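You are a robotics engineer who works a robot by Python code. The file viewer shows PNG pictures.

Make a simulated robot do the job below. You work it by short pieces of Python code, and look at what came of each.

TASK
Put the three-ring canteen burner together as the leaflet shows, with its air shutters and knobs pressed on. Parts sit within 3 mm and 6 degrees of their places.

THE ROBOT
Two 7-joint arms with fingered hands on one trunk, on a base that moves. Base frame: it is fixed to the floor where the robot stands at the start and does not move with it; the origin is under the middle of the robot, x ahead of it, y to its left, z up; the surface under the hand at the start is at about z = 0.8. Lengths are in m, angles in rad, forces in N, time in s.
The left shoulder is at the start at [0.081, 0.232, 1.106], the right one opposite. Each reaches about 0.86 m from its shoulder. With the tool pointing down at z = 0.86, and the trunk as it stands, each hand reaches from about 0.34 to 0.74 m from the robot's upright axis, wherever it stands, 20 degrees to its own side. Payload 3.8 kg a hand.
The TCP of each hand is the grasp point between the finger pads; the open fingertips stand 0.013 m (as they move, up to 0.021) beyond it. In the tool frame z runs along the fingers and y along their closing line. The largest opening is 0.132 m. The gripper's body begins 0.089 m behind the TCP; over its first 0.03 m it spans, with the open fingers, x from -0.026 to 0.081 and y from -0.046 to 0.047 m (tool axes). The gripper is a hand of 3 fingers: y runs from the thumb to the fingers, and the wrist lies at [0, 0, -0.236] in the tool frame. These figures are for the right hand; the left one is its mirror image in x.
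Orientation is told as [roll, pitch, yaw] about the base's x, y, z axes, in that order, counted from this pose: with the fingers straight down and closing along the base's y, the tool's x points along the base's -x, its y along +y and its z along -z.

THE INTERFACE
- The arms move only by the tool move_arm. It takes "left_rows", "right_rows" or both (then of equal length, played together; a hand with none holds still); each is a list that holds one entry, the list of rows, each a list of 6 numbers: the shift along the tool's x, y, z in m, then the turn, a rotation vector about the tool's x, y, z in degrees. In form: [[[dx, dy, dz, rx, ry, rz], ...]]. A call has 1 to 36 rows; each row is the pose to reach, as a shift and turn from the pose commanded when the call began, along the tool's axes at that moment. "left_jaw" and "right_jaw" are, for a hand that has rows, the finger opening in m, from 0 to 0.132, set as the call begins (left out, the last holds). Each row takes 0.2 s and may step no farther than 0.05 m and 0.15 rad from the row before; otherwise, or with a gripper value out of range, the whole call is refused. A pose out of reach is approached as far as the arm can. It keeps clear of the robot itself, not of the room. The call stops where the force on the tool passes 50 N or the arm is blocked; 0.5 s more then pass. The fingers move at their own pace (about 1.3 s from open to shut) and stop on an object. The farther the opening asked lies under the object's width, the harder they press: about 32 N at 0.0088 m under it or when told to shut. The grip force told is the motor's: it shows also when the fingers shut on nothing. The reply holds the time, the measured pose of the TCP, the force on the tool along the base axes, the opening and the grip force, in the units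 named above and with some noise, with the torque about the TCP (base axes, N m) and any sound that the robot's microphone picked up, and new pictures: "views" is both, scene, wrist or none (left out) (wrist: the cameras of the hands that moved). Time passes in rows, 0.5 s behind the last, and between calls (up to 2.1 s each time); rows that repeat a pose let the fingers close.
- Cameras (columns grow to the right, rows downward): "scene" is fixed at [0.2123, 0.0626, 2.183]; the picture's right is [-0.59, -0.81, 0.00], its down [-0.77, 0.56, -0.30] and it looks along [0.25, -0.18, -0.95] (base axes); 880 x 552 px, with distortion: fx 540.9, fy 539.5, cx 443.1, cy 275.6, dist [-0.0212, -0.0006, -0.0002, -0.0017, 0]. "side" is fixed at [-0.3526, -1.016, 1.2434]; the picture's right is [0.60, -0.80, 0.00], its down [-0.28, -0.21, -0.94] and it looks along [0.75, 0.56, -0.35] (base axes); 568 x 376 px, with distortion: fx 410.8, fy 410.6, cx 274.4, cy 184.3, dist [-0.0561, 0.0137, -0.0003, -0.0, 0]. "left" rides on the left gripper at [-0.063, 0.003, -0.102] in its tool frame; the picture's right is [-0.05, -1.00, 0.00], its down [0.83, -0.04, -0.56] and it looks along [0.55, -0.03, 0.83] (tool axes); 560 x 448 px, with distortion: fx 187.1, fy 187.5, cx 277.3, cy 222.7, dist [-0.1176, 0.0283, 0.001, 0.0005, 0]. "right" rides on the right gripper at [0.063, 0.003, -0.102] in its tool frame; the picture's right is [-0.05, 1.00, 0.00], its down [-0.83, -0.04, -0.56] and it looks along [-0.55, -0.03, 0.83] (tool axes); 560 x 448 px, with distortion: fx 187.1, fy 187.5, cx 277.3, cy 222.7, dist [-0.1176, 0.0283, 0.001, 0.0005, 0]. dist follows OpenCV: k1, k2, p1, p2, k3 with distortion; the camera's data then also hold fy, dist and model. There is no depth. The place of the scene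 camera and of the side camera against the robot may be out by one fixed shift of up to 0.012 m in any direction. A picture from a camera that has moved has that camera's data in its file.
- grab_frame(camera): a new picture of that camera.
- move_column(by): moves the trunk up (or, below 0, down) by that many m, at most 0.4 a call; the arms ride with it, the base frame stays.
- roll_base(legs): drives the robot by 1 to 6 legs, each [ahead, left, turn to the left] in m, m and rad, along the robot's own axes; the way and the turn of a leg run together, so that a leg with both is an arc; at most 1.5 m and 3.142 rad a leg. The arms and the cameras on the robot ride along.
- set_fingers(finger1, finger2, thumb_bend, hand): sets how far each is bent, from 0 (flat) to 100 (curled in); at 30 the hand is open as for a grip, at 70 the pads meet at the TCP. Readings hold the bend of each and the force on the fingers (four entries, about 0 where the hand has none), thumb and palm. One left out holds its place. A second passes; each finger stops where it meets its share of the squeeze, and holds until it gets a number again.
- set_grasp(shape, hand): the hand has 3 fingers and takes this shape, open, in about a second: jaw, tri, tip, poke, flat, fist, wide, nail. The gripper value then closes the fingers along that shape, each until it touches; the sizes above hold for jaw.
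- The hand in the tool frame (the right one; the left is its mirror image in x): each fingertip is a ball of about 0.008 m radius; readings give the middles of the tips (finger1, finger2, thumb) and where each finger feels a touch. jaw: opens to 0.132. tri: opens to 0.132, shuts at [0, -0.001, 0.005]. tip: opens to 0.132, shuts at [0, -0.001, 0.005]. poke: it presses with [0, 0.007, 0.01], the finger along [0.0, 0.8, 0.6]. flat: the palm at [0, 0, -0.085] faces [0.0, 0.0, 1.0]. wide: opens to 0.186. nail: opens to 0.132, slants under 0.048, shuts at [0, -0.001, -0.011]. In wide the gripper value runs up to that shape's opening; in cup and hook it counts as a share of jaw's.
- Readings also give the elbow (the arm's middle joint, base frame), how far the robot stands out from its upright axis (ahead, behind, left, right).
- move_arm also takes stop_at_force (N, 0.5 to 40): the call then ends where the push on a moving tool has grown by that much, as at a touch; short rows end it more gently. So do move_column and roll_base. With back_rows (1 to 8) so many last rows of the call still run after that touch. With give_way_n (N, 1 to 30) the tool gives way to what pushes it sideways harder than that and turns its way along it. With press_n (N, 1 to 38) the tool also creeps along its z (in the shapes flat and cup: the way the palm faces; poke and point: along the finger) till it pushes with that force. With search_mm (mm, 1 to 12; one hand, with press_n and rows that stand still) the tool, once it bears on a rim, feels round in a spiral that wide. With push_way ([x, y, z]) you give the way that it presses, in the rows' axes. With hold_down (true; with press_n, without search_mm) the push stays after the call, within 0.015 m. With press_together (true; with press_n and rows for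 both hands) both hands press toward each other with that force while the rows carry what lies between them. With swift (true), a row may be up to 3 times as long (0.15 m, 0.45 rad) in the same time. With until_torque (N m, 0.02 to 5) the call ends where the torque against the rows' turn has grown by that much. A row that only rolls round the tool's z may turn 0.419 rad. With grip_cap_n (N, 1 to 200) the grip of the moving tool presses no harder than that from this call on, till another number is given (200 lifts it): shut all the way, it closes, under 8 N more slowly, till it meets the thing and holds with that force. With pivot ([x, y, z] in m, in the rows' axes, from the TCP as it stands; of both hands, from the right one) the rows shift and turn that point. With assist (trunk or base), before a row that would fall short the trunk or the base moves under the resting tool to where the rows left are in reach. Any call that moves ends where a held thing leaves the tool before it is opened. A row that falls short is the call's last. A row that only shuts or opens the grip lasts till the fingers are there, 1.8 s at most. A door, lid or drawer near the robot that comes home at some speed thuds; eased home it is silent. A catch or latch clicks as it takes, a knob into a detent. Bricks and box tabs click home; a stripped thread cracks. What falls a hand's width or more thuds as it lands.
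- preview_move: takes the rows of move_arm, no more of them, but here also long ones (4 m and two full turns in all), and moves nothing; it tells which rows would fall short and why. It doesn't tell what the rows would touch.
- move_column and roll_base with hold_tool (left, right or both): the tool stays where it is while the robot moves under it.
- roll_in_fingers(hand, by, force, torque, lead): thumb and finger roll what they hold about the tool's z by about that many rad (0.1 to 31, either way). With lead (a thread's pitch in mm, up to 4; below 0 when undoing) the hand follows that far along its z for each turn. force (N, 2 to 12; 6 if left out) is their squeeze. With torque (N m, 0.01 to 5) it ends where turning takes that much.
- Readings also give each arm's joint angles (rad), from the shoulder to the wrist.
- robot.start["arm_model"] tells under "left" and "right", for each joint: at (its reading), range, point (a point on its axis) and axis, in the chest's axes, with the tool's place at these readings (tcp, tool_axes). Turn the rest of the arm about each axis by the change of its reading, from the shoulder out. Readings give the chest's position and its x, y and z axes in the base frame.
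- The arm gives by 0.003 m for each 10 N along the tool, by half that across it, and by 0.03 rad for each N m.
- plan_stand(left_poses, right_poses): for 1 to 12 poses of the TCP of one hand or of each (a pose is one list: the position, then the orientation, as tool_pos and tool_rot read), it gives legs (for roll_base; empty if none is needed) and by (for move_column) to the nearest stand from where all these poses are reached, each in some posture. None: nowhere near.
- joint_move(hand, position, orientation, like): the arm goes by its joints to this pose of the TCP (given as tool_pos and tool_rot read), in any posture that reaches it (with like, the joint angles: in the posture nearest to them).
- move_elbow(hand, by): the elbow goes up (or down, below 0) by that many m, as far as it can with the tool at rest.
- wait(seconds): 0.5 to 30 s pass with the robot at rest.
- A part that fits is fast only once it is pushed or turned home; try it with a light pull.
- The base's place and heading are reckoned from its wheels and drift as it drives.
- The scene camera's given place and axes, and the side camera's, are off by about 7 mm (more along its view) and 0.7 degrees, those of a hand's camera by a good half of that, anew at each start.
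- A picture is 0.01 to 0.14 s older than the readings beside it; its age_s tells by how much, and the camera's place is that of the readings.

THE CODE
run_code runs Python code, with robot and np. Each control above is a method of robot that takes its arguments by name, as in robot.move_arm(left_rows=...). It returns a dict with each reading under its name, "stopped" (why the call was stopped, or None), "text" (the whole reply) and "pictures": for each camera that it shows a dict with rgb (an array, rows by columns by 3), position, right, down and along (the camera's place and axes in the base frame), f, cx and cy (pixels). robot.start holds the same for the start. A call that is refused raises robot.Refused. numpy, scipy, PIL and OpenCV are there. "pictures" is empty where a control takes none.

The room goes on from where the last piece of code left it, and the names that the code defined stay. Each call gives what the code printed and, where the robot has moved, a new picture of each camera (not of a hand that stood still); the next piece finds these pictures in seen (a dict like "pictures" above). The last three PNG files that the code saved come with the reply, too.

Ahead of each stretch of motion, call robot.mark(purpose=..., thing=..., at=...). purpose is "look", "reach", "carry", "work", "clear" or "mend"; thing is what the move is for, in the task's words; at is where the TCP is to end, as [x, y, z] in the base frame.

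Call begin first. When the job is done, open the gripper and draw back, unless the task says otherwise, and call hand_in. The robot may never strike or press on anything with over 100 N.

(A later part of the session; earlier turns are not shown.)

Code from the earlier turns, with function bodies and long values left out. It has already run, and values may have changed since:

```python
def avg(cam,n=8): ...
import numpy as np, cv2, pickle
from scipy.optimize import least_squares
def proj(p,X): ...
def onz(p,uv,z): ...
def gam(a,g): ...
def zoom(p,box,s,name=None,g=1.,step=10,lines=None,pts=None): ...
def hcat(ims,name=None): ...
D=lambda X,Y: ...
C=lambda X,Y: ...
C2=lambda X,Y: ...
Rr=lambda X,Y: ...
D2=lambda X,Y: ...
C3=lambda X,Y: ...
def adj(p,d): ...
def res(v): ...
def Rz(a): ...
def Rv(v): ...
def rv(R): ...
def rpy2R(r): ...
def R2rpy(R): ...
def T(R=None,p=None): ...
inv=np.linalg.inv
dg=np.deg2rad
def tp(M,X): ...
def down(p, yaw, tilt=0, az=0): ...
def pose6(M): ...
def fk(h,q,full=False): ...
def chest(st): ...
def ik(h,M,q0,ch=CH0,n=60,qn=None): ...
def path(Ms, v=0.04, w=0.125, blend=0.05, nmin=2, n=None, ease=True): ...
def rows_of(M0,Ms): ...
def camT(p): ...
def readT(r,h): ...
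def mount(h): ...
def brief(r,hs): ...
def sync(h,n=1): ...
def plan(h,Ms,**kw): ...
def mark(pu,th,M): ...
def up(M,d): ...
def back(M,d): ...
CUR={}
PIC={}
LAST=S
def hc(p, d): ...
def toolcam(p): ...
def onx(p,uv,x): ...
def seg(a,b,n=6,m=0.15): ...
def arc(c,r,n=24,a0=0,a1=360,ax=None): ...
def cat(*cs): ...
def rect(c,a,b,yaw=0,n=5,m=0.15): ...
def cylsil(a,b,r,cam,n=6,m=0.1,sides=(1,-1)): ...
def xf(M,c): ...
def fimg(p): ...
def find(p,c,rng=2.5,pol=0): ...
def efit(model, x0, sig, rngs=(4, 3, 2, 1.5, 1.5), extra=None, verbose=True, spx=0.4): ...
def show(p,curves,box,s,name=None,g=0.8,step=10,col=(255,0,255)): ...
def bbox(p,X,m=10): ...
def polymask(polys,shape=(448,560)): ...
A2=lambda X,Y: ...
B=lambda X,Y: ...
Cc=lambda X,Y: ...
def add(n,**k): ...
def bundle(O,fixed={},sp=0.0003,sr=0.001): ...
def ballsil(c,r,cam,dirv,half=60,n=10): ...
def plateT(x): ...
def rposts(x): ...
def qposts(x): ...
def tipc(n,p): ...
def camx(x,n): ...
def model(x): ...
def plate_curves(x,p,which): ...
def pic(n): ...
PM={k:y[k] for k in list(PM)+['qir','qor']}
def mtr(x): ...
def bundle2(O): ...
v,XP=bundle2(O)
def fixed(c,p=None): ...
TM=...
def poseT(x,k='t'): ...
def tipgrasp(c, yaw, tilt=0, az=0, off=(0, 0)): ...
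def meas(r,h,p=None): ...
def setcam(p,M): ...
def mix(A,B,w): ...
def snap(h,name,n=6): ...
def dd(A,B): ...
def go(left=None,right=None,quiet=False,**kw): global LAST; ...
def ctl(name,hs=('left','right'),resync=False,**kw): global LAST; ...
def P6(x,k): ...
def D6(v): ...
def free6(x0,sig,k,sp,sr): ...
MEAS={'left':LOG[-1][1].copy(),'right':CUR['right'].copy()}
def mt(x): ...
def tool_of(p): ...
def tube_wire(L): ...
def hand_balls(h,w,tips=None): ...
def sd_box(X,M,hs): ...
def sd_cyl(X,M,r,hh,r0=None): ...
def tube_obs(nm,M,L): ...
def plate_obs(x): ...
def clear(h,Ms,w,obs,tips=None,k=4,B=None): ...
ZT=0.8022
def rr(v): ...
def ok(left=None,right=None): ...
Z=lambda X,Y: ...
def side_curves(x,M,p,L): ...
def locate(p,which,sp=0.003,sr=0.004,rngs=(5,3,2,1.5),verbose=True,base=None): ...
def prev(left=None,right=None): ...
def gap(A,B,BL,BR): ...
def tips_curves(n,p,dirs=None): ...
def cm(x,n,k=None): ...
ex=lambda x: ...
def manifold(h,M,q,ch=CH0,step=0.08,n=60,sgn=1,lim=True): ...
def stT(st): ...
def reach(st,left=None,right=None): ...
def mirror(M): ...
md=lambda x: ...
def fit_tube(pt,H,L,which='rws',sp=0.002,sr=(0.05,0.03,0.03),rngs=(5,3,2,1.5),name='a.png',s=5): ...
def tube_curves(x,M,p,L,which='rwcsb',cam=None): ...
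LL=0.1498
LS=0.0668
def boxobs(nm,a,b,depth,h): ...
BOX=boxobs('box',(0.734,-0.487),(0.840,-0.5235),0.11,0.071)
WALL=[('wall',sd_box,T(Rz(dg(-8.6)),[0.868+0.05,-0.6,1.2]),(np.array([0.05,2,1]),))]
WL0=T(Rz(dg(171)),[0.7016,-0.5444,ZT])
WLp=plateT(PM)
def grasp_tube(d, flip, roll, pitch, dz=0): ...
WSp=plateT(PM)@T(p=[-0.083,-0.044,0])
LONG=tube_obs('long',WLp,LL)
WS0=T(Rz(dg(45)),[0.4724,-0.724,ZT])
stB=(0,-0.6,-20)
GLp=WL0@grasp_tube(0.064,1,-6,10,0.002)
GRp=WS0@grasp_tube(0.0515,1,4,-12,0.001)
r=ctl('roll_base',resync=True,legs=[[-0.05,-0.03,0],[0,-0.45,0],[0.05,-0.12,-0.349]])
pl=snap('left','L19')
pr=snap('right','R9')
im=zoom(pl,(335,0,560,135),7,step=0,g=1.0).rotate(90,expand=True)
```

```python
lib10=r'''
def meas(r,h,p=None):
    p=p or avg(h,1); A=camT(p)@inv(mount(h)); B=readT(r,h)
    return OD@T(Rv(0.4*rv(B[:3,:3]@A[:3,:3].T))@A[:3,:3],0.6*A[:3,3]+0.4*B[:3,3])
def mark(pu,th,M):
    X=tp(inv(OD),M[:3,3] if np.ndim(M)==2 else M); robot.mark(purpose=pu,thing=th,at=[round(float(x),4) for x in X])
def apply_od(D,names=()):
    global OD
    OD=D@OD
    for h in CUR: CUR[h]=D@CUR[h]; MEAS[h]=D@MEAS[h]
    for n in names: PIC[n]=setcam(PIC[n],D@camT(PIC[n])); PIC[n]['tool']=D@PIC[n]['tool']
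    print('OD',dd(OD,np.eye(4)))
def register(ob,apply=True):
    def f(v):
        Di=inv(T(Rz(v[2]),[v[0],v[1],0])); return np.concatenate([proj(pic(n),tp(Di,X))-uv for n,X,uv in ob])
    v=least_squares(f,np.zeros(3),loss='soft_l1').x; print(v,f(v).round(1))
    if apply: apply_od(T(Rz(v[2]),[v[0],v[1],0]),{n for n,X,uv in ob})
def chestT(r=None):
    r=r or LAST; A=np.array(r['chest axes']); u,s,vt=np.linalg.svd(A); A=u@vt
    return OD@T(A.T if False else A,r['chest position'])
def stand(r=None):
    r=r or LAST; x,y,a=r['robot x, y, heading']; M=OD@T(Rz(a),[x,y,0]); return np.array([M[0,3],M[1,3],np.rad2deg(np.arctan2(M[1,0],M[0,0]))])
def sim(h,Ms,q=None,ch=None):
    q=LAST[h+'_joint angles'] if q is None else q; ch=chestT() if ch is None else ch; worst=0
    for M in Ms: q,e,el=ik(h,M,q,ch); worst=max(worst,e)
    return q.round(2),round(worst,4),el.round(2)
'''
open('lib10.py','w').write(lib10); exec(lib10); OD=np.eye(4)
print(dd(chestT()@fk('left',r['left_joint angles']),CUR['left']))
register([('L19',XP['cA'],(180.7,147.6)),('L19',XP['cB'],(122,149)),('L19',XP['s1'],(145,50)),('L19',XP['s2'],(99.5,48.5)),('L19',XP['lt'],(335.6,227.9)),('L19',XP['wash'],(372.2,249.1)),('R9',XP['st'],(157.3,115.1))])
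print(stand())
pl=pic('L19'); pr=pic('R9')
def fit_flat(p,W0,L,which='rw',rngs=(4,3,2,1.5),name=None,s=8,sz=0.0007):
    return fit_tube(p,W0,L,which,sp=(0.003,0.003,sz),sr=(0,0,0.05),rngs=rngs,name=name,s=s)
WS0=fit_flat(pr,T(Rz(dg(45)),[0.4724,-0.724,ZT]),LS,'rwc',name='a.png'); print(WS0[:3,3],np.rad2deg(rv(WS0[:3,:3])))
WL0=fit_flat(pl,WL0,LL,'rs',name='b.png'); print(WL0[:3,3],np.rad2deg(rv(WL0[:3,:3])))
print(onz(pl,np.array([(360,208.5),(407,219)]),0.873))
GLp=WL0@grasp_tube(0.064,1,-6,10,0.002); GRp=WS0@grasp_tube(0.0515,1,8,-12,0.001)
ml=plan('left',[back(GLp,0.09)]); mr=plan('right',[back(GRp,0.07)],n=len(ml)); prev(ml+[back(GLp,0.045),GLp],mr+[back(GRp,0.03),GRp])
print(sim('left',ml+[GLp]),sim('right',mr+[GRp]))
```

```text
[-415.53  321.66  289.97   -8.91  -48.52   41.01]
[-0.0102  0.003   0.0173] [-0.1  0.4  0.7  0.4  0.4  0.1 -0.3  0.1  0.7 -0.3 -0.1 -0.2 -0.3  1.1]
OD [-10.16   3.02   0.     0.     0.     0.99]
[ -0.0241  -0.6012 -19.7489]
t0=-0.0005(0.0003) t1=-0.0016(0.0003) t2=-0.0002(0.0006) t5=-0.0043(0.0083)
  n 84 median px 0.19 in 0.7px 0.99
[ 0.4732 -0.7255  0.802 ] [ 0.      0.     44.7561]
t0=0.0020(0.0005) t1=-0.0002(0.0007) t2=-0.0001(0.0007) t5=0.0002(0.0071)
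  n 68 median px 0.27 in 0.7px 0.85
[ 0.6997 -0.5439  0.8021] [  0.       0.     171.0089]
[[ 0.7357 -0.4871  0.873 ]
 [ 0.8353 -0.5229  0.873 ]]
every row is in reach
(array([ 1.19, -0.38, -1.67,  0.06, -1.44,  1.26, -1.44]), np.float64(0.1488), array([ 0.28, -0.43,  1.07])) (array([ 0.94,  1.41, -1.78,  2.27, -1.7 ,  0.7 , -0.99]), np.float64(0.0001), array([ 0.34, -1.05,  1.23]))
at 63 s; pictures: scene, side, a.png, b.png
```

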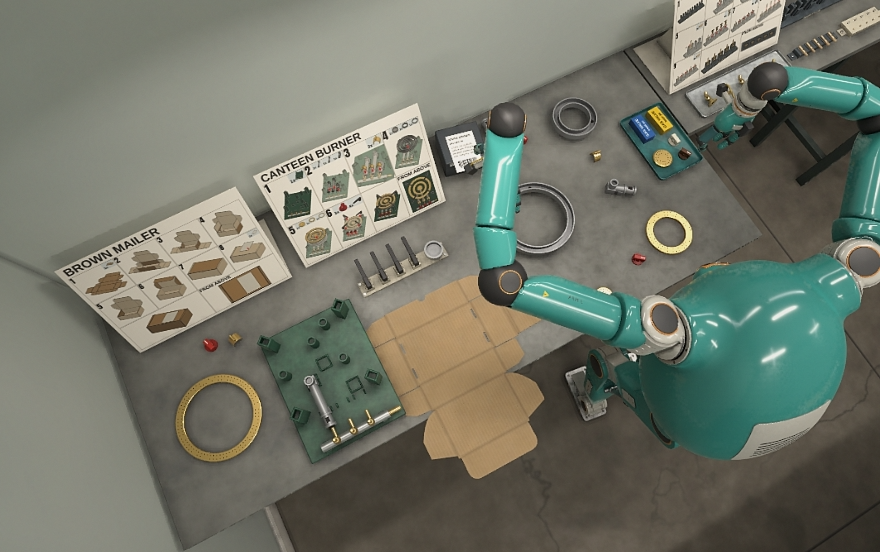

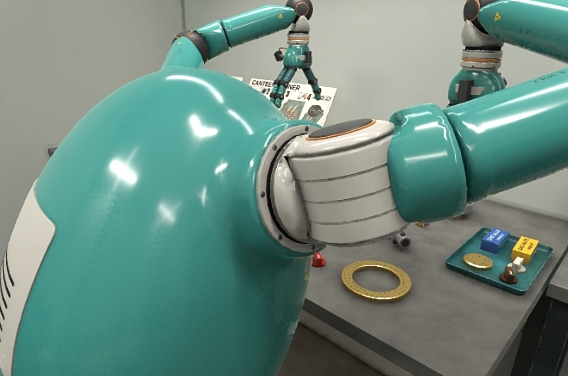

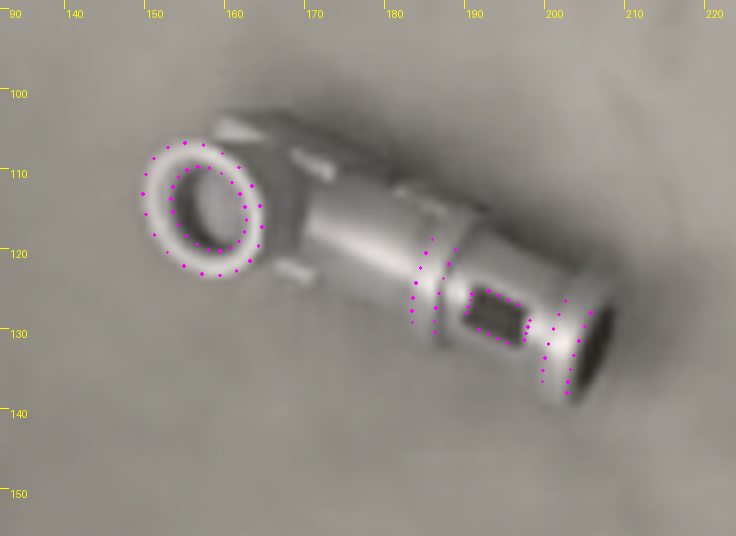

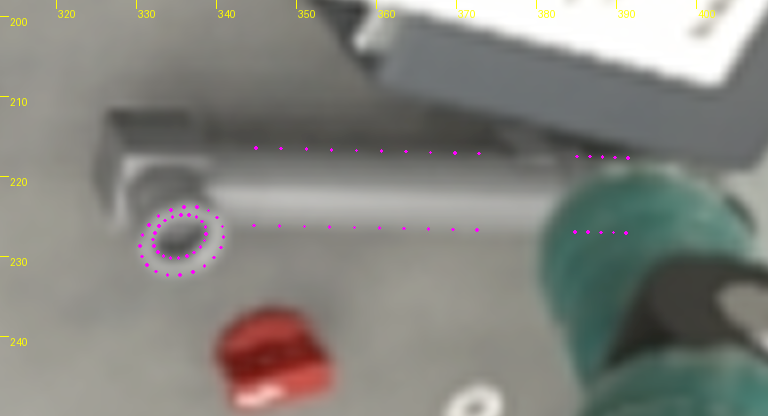

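```python
def chestT(r=None):
    r=r or LAST; A=np.array(r['chest axes']).T; u,s,vt=np.linalg.svd(A)
    return OD@T(u@vt,r['chest position'])
print(dd(chestT()@fk('left',r['left_joint angles']),CUR['left']))
print(sim('left',ml+[GLp]),sim('right',mr+[GRp]))
print(clear('left',ml,0.1,BOX+WALL),clear('left',ml[-1],0.035,BOX+WALL))
mark('reach','long mixing tube',GLp)
r=go(ml,mr,left_jaw=0.03,right_jaw=0.04); print(r['left_fingertips'])
pl=snap('left','L20'); pr=snap('right','R10')
WS0=fit_flat(pr,WS0,LS,'rwc',name='a.png',s=6); print(WS0[:3,3],np.rad2deg(rv(WS0[:3,:3])))
show(pl,[c[2] for c in tube_curves(TM,WL0,pl,LL,'rwc')],(150,40,400,300),5,'b.png')
```

```text
[-0.79 -0.38  0.85  0.03 -0.04 -0.12]
(array([ 1.82,  0.79, -1.33,  0.68, -1.7 ,  1.37, -1.09]), np.float64(0.0001), array([ 0.46, -0.42,  1.09])) (array([ 1.75,  0.77, -1.24,  1.71, -1.58,  1.32, -1.38]), np.float64(0.0001), array([ 0.23, -1.05,  1.06]))
[('box', 35.7), ('wall', 60.6)] [('box', 49.4), ('wall', 60.6)]
t=66.1 stopped: None
  left pos [0.7453, -0.5782, 0.9167] rot [0.108, -0.172, -0.196] F [0.6, 0.5, -0.5] M [-0.04, 0.0, 0.03] w 0.0282 g 0.0
     q [1.927, 0.89, -1.292, 0.848, -1.696, 1.536, -1.007] elbow [0.4639, -0.4127, 1.1297] ff [0.0, 0.1, 0.0, 0.0, 0.1, 0.0]
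  right pos [0.4298, -0.7896, 0.896] rot [-0.14, 0.207, -2.409] F [0.5, 0.2, -0.1] M [0.02, 0.02, -0.01] w 0.0397 g 0.1
     q [1.833, 0.848, -1.166, 1.745, -1.468, 1.419, -1.388] elbow [0.2162, -1.0704, 1.099] ff [0.0, 0.1, 0.0, 0.0, 0.1, 0.0]
  > left joints allow a turn about the tool's z of: [1.92, -4.014]
  > right joints allow a turn about the tool's z of: [4.363, -1.571]
     meas [ 0.7443 -0.5616  0.9168] minus goal [-0.85 -0.68  0.56  0.06 -0.   -0.14] 
     meas [ 0.4336 -0.7793  0.8958] minus goal [ 0.87  0.52  1.04 -0.11 -0.16 -0.08] 
[[-0.0118, 0.0234, 0.0048], [0.0118, 0.0226, 0.0061], [0.0002, -0.0241, 0.0046]]
t0=0.0003(0.0001) t1=0.0009(0.0002) t2=-0.0014(0.0005) t5=-0.0057(0.0059)
  n 79 median px 0.25 in 0.7px 0.8
[ 0.4727 -0.7246  0.8006] [ 0.      0.     44.4285]
at 66 s; pictures: scene, right, left, side, a.png, b.png
```

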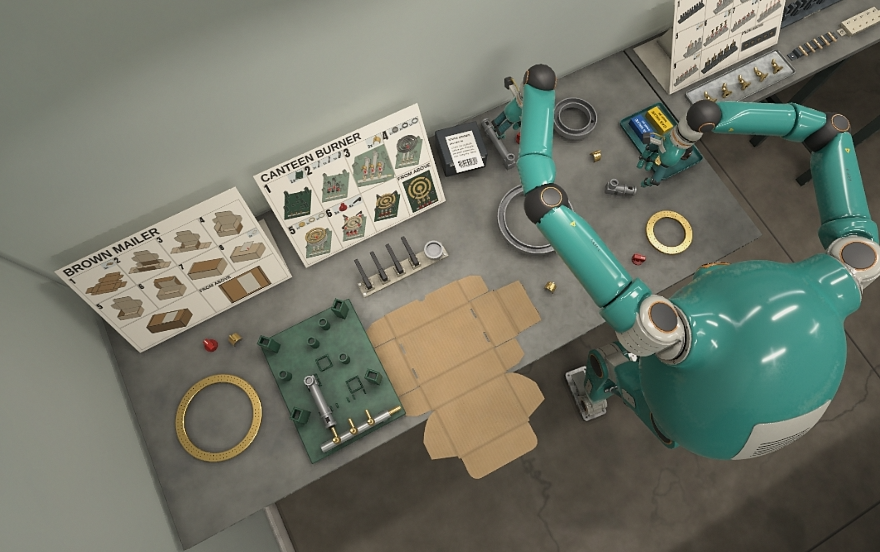

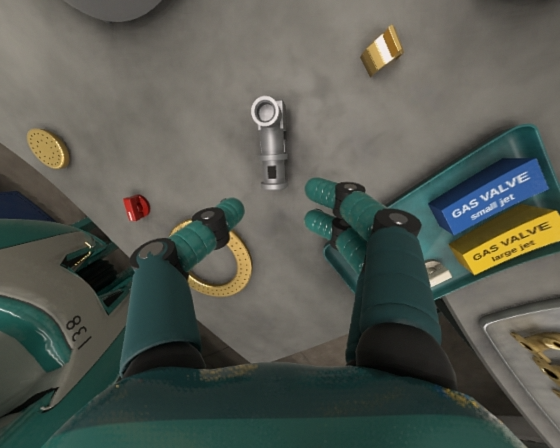

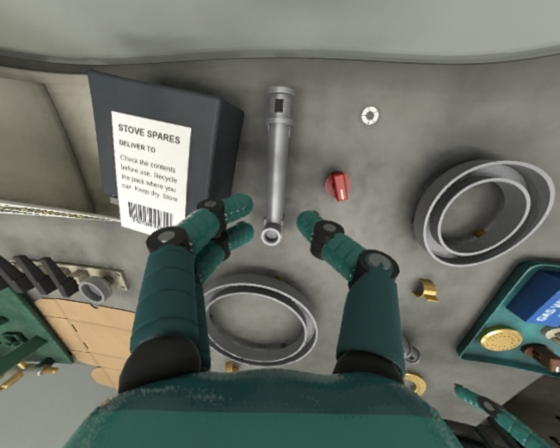

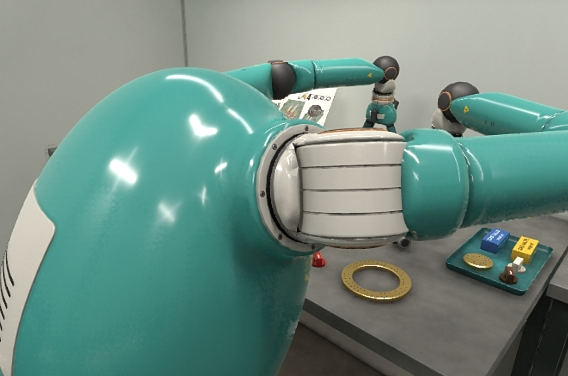

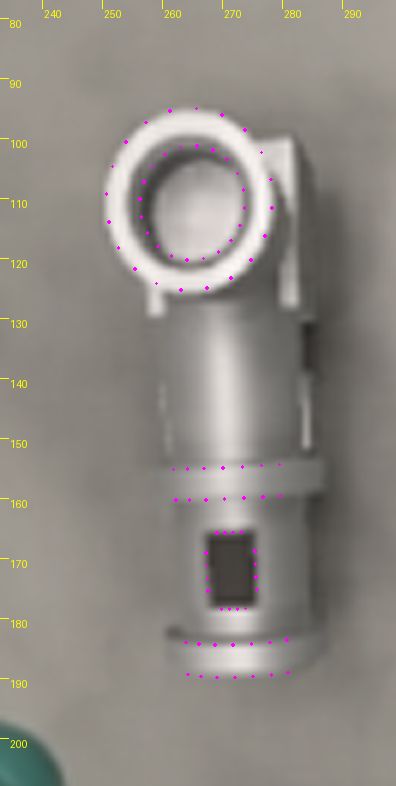

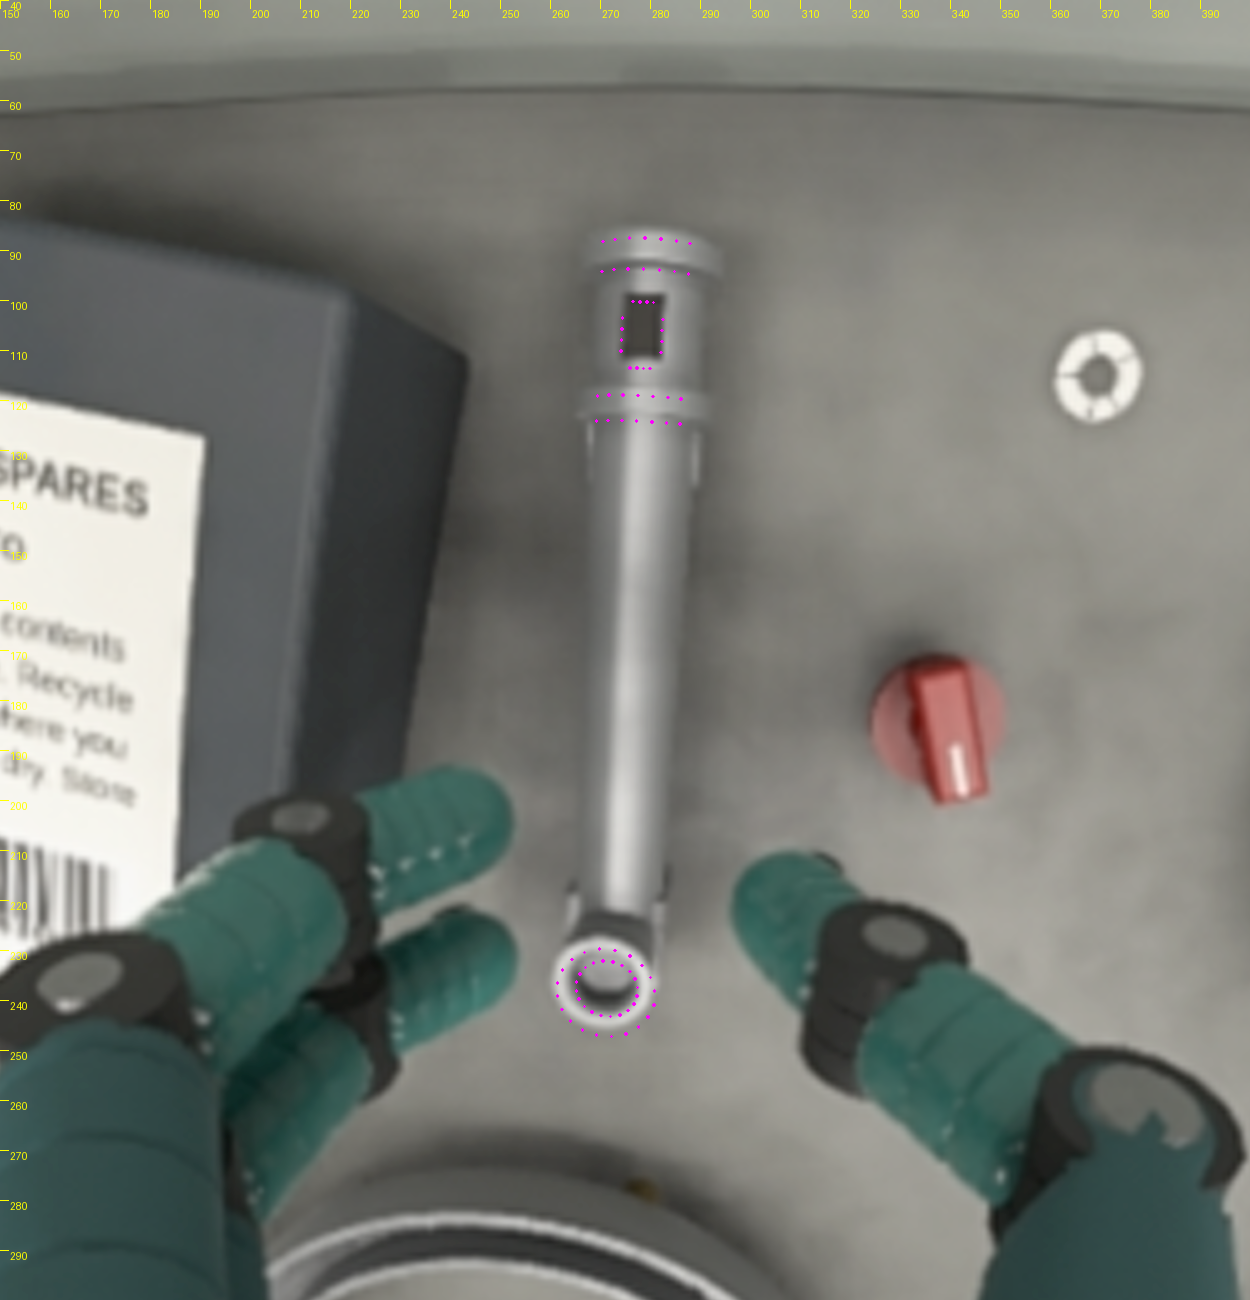

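```python
WL0=fit_flat(pl,WL0,LL,'rwc',name='a.png',s=5); print(WL0[:3,3],np.rad2deg(rv(WL0[:3,:3])))
b=onz(pl,np.array([(243.8,111.6),(230.4,194)]),WL0[2,3]); print(b)
for z in (0.868,0.872,0.876): print(z,onz(pl,np.array([(220,98.5),(208.5,198)]),z))
k=onz(pl,np.array([(337.6,184.3)]),ZT+0.004)[0]; print('knob',k)
u=(b[0]-b[1])[:2]; u/=np.linalg.norm(u)
BOX=boxobs('box',b[0,:2]-u*0.112,b[0,:2],0.11,0.071); KN2=[('knob',sd_cyl,T(p=[k[0],k[1],ZT+0.015]),(0.017,0.015))]
for roll in (-4,-6,-8):
    g=grasp_tube(0.064,1,roll,10,0.002); print(roll,clear('left',[back(WL0@g,d) for d in (0,0.02,0.04,0.06)],0.028,BOX+KN2+WALL))
```

```text
t0=-0.0018(0.0001) t1=-0.0011(0.0002) t2=-0.0010(0.0003) t5=-0.0075(0.0025)
  n 84 median px 0.21 in 0.7px 0.87
[ 0.7016 -0.5431  0.8011] [  0.       0.     170.5782]
[[ 0.8376 -0.5229  0.8011]
 [ 0.7436 -0.4888  0.8011]]
0.868 [[ 0.8383 -0.5211  0.868 ]
 [ 0.757  -0.4921  0.868 ]]
0.872 [[ 0.8373 -0.5225  0.872 ]
 [ 0.7579 -0.4942  0.872 ]]
0.876 [[ 0.8363 -0.5239  0.876 ]
 [ 0.7589 -0.4963  0.876 ]]
knob [ 0.7455 -0.6248  0.8062]
-4 [('box', -1.5), ('knob', 11.9), ('wall', 43.1)]
-6 [('box', 0.9), ('knob', 10.3), ('wall', 43.1)]
-8 [('box', 2.9), ('knob', 8.6), ('wall', 43.2)]
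at 66 s; pictures: a.png
```

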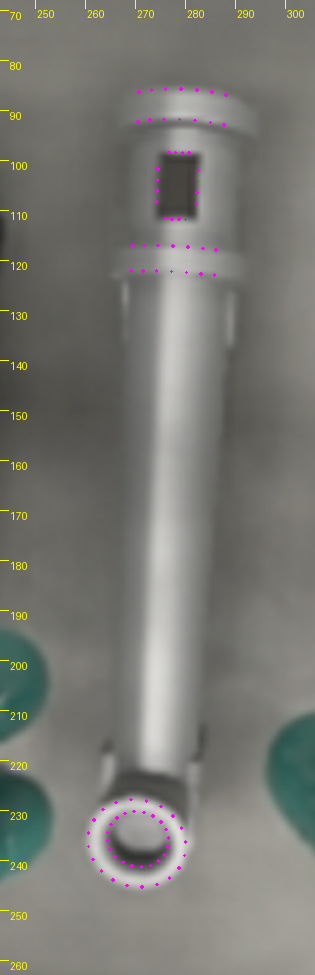

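```python
GLp=WL0@grasp_tube(0.064,1,-7,10,0.002); GRp=WS0@grasp_tube(0.0505,1,8,-12,0.0005)@T(p=[0,0.001,0])
ml=plan('left',[back(GLp,0.05),GLp],v=0.02,blend=0.01); mr=plan('right',[back(GRp,0.04),GRp],n=len(ml),blend=0.01); ok(ml,mr)
mark('reach','long and short mixing tubes',GLp)
r=go(ml,mr,right_jaw=0.035)
pl=snap('left','L21',3); pr=snap('right','R11',3)
WL1=fit_flat(pl,WL0,LL,'rwc'); WS1=fit_flat(pr,WS0,LS,'rw')
print(tp(inv(WL1)@CUR['left'],[0,0,0.0045]),tp(inv(WS1)@CUR['right'],[0,0,0.0045]))
hcat([show(pl,[c[2] for c in tube_curves(TM,WL1,pl,LL,'rwc')],(130,20,360,320),3.5),show(pr,[c[2] for c in tube_curves(TM,WS1,pr,LS,'rw')],(200,80,360,260),5)],'a.png')
```

```text
every row is in reach
t=67.9 stopped: None
  left pos [0.7643, -0.5686, 0.8278] rot [0.121, -0.179, -0.205] F [-0.9, 0.0, -0.3] M [0.05, -0.07, 0.02] w 0.0282 g 0.1
     q [1.81, 0.782, -1.316, 0.668, -1.726, 1.377, -1.093] elbow [0.4634, -0.4356, 1.0825] ff [0.7, 0.0, 0.0, 0.1, 0.1, 0.0]
  right pos [0.4329, -0.7717, 0.8258] rot [-0.141, 0.207, -2.409] F [-0.9, -0.1, -0.1] M [0.01, -0.02, 0.0] w 0.0351 g 0.1
     q [1.74, 0.766, -1.236, 1.712, -1.592, 1.323, -1.377] elbow [0.2242, -1.0529, 1.0588] ff [0.0, 0.0, 0.1, 0.0, 0.1, 0.0]
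  > left joints allow a turn about the tool's z of: [1.92, -4.014]
  > right joints allow a turn about the tool's z of: [4.363, -1.571]
     meas [ 0.7636 -0.5532  0.8267] minus goal [-0.34  0.76 -0.37 -0.19 -0.27 -0.16] 
     meas [ 0.4365 -0.7601  0.8255] minus goal [-0.66  1.65  0.57 -0.12 -0.11  0.25] 
t0=-0.0001(0.0001) t1=-0.0000(0.0002) t2=0.0009(0.0002) t5=-0.0019(0.0015)
  n 82 median px 0.23 in 0.7px 0.89
t0=0.0003(0.0001) t1=-0.0005(0.0001) t2=-0.0003(0.0003) t5=-0.0012(0.0036)
  n 48 median px 0.19 in 0.7px 0.98
[-0.0639 -0.0001  0.0207] [-0.0508 -0.0005  0.0203]
at 68 s; pictures: scene, right, left, side, a.png
```

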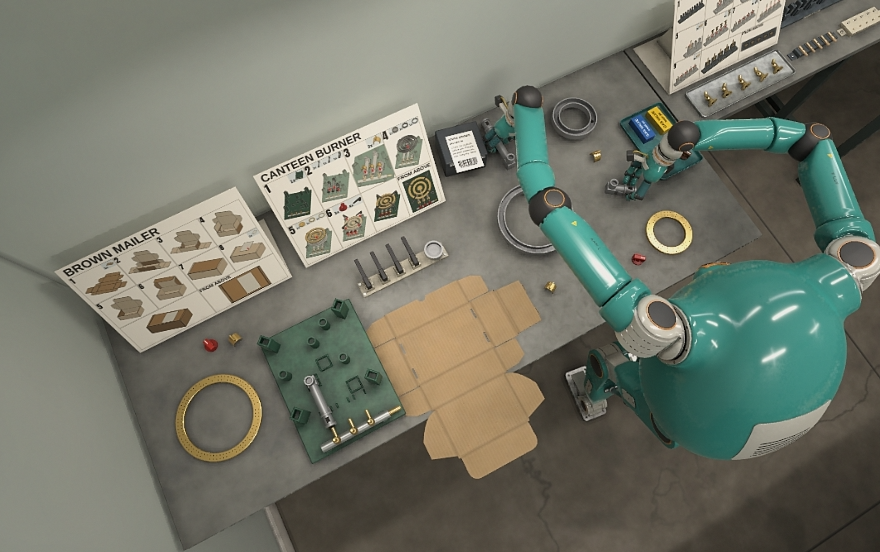

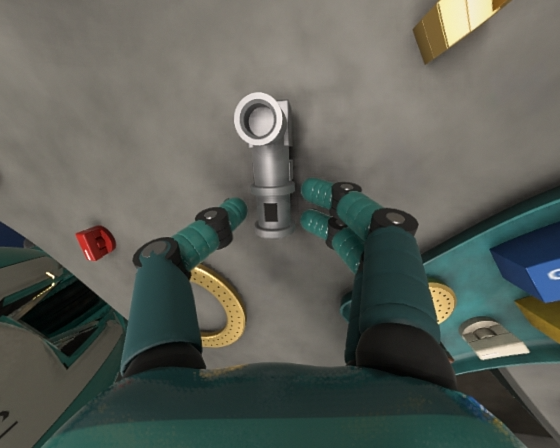

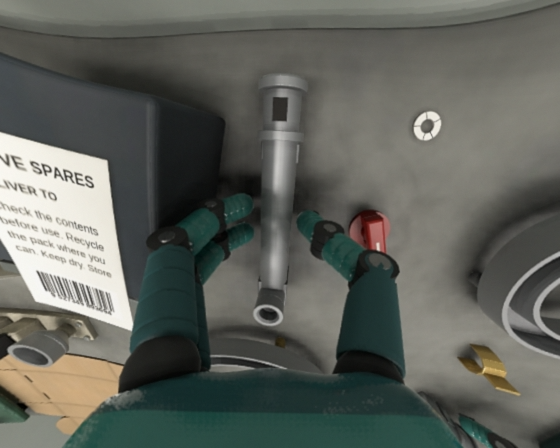

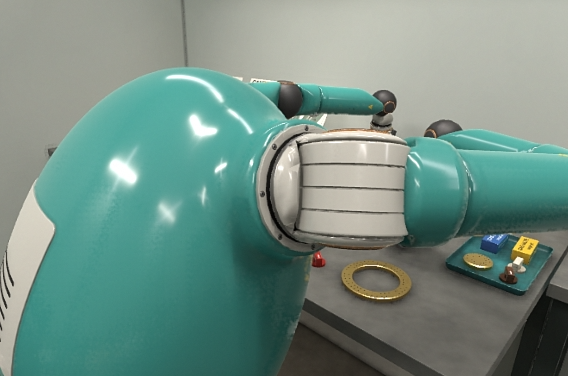

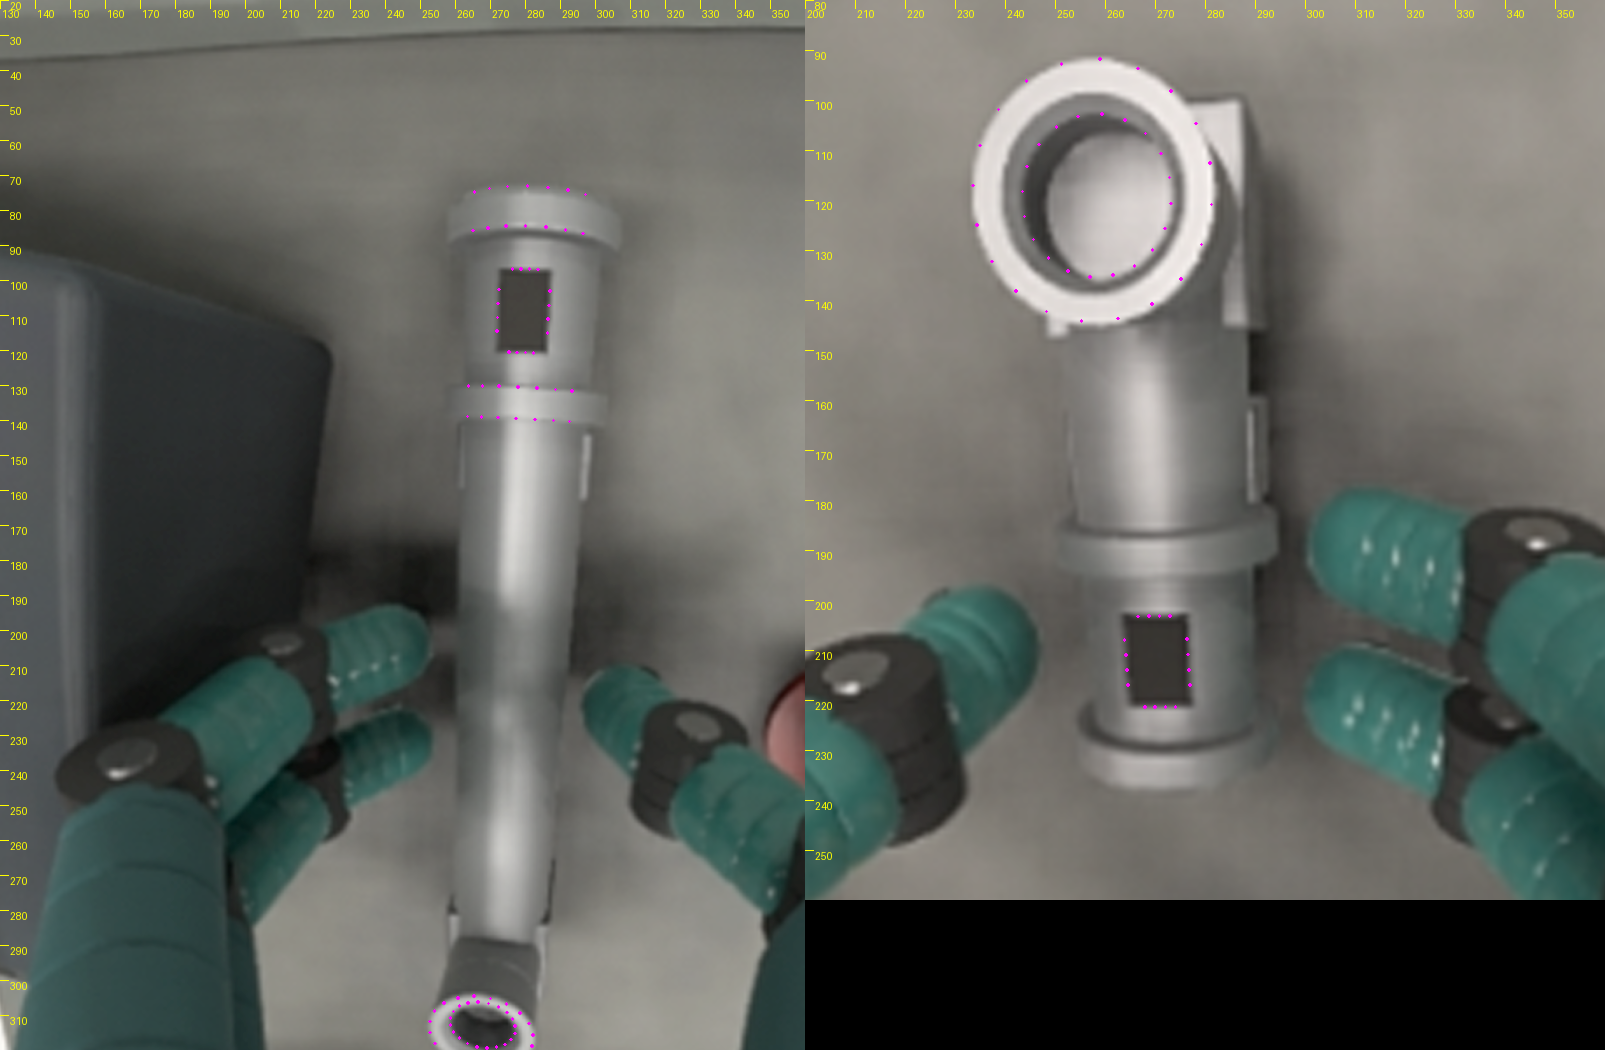

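```python
r=go([CUR['left']],[CUR['right']],left_jaw=0.010,right_jaw=0.012); print(r['left_fingertips'],r['right_fingertips'])
```

```text
t=69.2 stopped: None
  left pos [0.7645, -0.5682, 0.8274] rot [0.121, -0.177, -0.205] F [0.3, 0.3, 0.5] M [0.0, 0.0, -0.02] w 0.0172 g 25.5
     q [1.81, 0.782, -1.314, 0.668, -1.726, 1.377, -1.094] elbow [0.4632, -0.4338, 1.0835] ff [10.0, 12.6, 0.1, 0.0, 21.9, 0.0]
  right pos [0.4332, -0.7717, 0.8261] rot [-0.14, 0.209, -2.41] F [-0.3, -0.7, -0.1] M [0.04, -0.03, 0.01] w 0.0241 g 31.9
     q [1.74, 0.766, -1.236, 1.714, -1.593, 1.321, -1.375] elbow [0.2234, -1.0557, 1.0634] ff [13.6, 14.1, 0.0, 0.0, 27.4, 0.1]
  > left joints allow a turn about the tool's z of: [1.92, -4.014]
  > right joints allow a turn about the tool's z of: [4.363, -1.571]
     meas [ 0.7637 -0.5528  0.8263] minus goal [-0.17  1.13 -0.76 -0.21 -0.21 -0.17] 
     meas [ 0.4367 -0.7601  0.8258] minus goal [-0.4   1.68  0.84 -0.1  -0.2   0.2 ] 
[[-0.0123, 0.0167, 0.0047], [0.0125, 0.0157, 0.0048], [0.0003, -0.0156, 0.0036]] [[0.0115, 0.0182, 0.0043], [-0.0117, 0.0159, 0.0041], [-0.0003, -0.0174, 0.0017]]
at 69 s; pictures: scene, right, left, side
```

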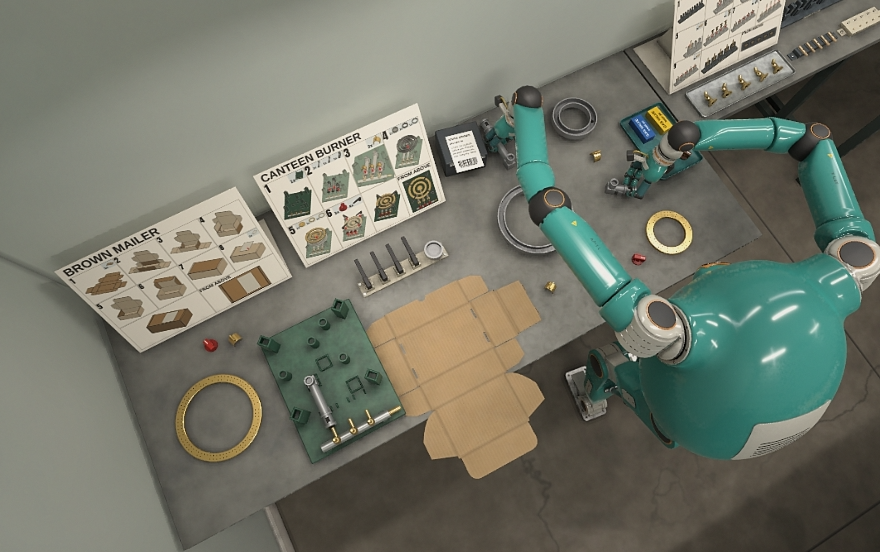

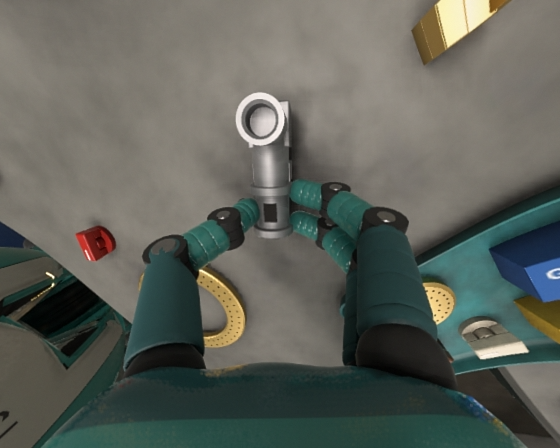

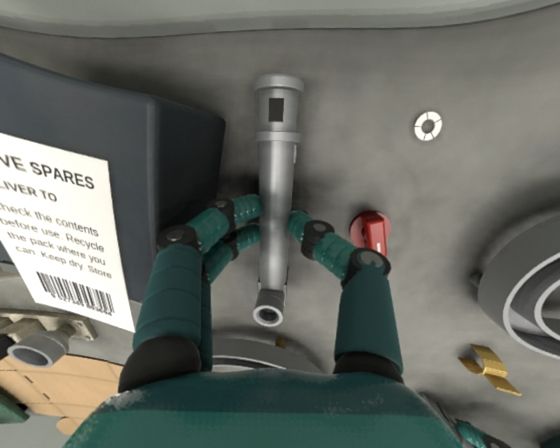

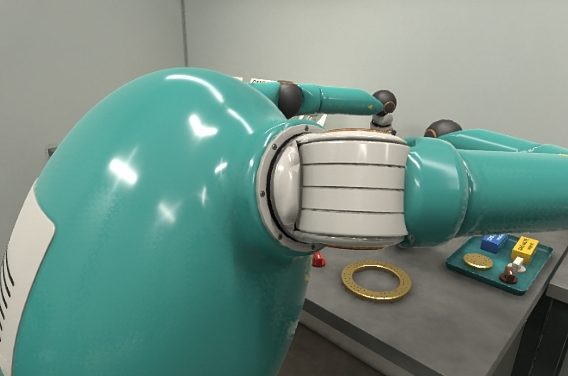

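```python
print('flap',onz(fixed('scene'),np.array([(471,477),(480,479),(536,446),(538,435),(463,457)]),0.8035))
HLl=inv(CUR['left'])@WL1; HRs=inv(CUR['right'])@WS1
stA=np.array([-0.03,0.09,-3.0]); sB=stand(); BA=stT(sB)@inv(stT(stA))   # world pose at A -> world pose at B
CL=BA@T(p=[0.01,0.05,0.16])@WLp@inv(HLl); CR=BA@T(p=[0.02,-0.27,0.17])@WSp@inv(HRs)
midL=mix(back(CUR['left'],0.12),CL,0.5); midL=T(Rz(dg(80))@CUR['left'][:3,:3],midL[:3,3]+[0,0,0.02])
ml=plan('left',[back(CUR['left'],0.1),midL,CL],v=0.035,w=0.135,blend=0.04); mr=plan('right',[up(CUR['right'],0.08),CR],v=0.025,w=0.08,blend=0.03)
print(len(ml),len(mr),sim('left',ml),sim('right',mr)); ok(ml,mr)
TBL=np.array([[x,0,0.0196,0.0135] for x in np.linspace(-LL+0.01,0,14)]+[[0,0,0.008,0.015],[-LL+0.038,0,0.006,0.012]])
print(clear('left',[M@HLl for M in ml],0,BOX+WALL+KN2,B=TBL),clear('left',ml,0.016,BOX+WALL))
mark('carry','long and short mixing tubes',WLp@inv(HLl))
r=go(ml,mr); print(r['left_fingertips'],r['right_fingertips'])
pl=snap('left','L22',3); pr=snap('right','R12',3)
H_=fit_tube(toolcam(pl),HLl,LL,'rwcs',name='a.png',s=3.5); print(dd(H_,HLl)); HLl=H_
H_=fit_tube(toolcam(pr),HRs,LS,'rwcs',name='b.png'); print(dd(H_,HRs)); HRs=H_
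```

```text
flap [[ 0.0985  0.049   0.8035]
 [ 0.0821  0.0345  0.8035]
 [ 0.0608 -0.1209  0.8035]
 [ 0.0779 -0.1411  0.8035]
 [ 0.1463  0.0369  0.8035]]
27 21 (array([ 1.97,  1.14, -1.14,  1.59, -1.18,  1.8 ,  2.44]), np.float64(0.0001), array([ 0.44, -0.33,  1.17])) (array([ 1.95,  1.41, -1.04,  2.17, -1.37,  1.55, -0.21]), np.float64(0.0), array([ 0.08, -1.15,  1.18]))
every row is in reach
[('wall', 20.5), ('box', 30.0), ('knob', 42.0)] [('box', 7.1), ('wall', 44.6)]
t=75.0 stopped: None
  left pos [0.5073, -0.6162, 1.0017] rot [0.128, -0.174, 2.661] F [0.1, 0.3, -1.1] M [-0.01, 0.0, -0.01] w 0.0171 g 24.8
     q [2.152, 1.175, -1.47, 1.592, -1.051, 1.635, 2.36] elbow [0.4343, -0.3348, 1.2147] ff [9.8, 11.7, 0.0, 0.0, 20.5, 0.1]
  right pos [0.3333, -0.933, 1.0124] rot [-0.14, 0.206, 2.656] F [-0.6, 0.7, -0.8] M [0.0, 0.01, -0.04] w 0.0234 g 31.8
     q [1.916, 1.405, -1.045, 2.168, -1.386, 1.534, -0.216] elbow [0.0698, -1.1499, 1.1849] ff [12.5, 14.4, 0.0, 0.2, 27.0, 0.1]
  > left joints allow a turn about the tool's z of: [5.411, -0.698]
  > right joints allow a turn about the tool's z of: [3.142, -2.793]
     meas [ 0.5077 -0.6045  1.0013] minus goal [ 0.16  0.39 -0.18 -0.18  0.11  0.03] 
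     meas [ 0.339  -0.924   1.0125] minus goal [-1.7   0.73  1.4  -0.05  0.12  0.18] 
[[-0.0123, 0.0167, 0.0047], [0.0125, 0.0157, 0.0048], [0.0003, -0.0156, 0.0036]] [[0.0114, 0.0171, 0.0048], [-0.0117, 0.0159, 0.0041], [-0.0003, -0.0174, 0.0017]]
t0=0.0004(0.0001) t1=-0.0004(0.0003) t2=-0.0001(0.0002) t3=-0.0181(0.0083) t4=-0.0099(0.0047) t5=0.0166(0.0017)
  n 114 median px 0.17 in 0.7px 0.84
[ 0.41  0.37  0.08 -1.17  0.68 -0.68]
t0=0.0007(0.0004) t1=0.0011(0.0008) t2=-0.0003(0.0007) t3=0.0441(0.0165) t4=0.0054(0.0122) t5=-0.0056(0.0075)
  n 82 median px 0.45 in 0.7px 0.73
[ 0.6  -1.03  0.58  2.4  -0.26  0.88]
at 75 s; pictures: scene, right, left, side, a.png, b.png
```

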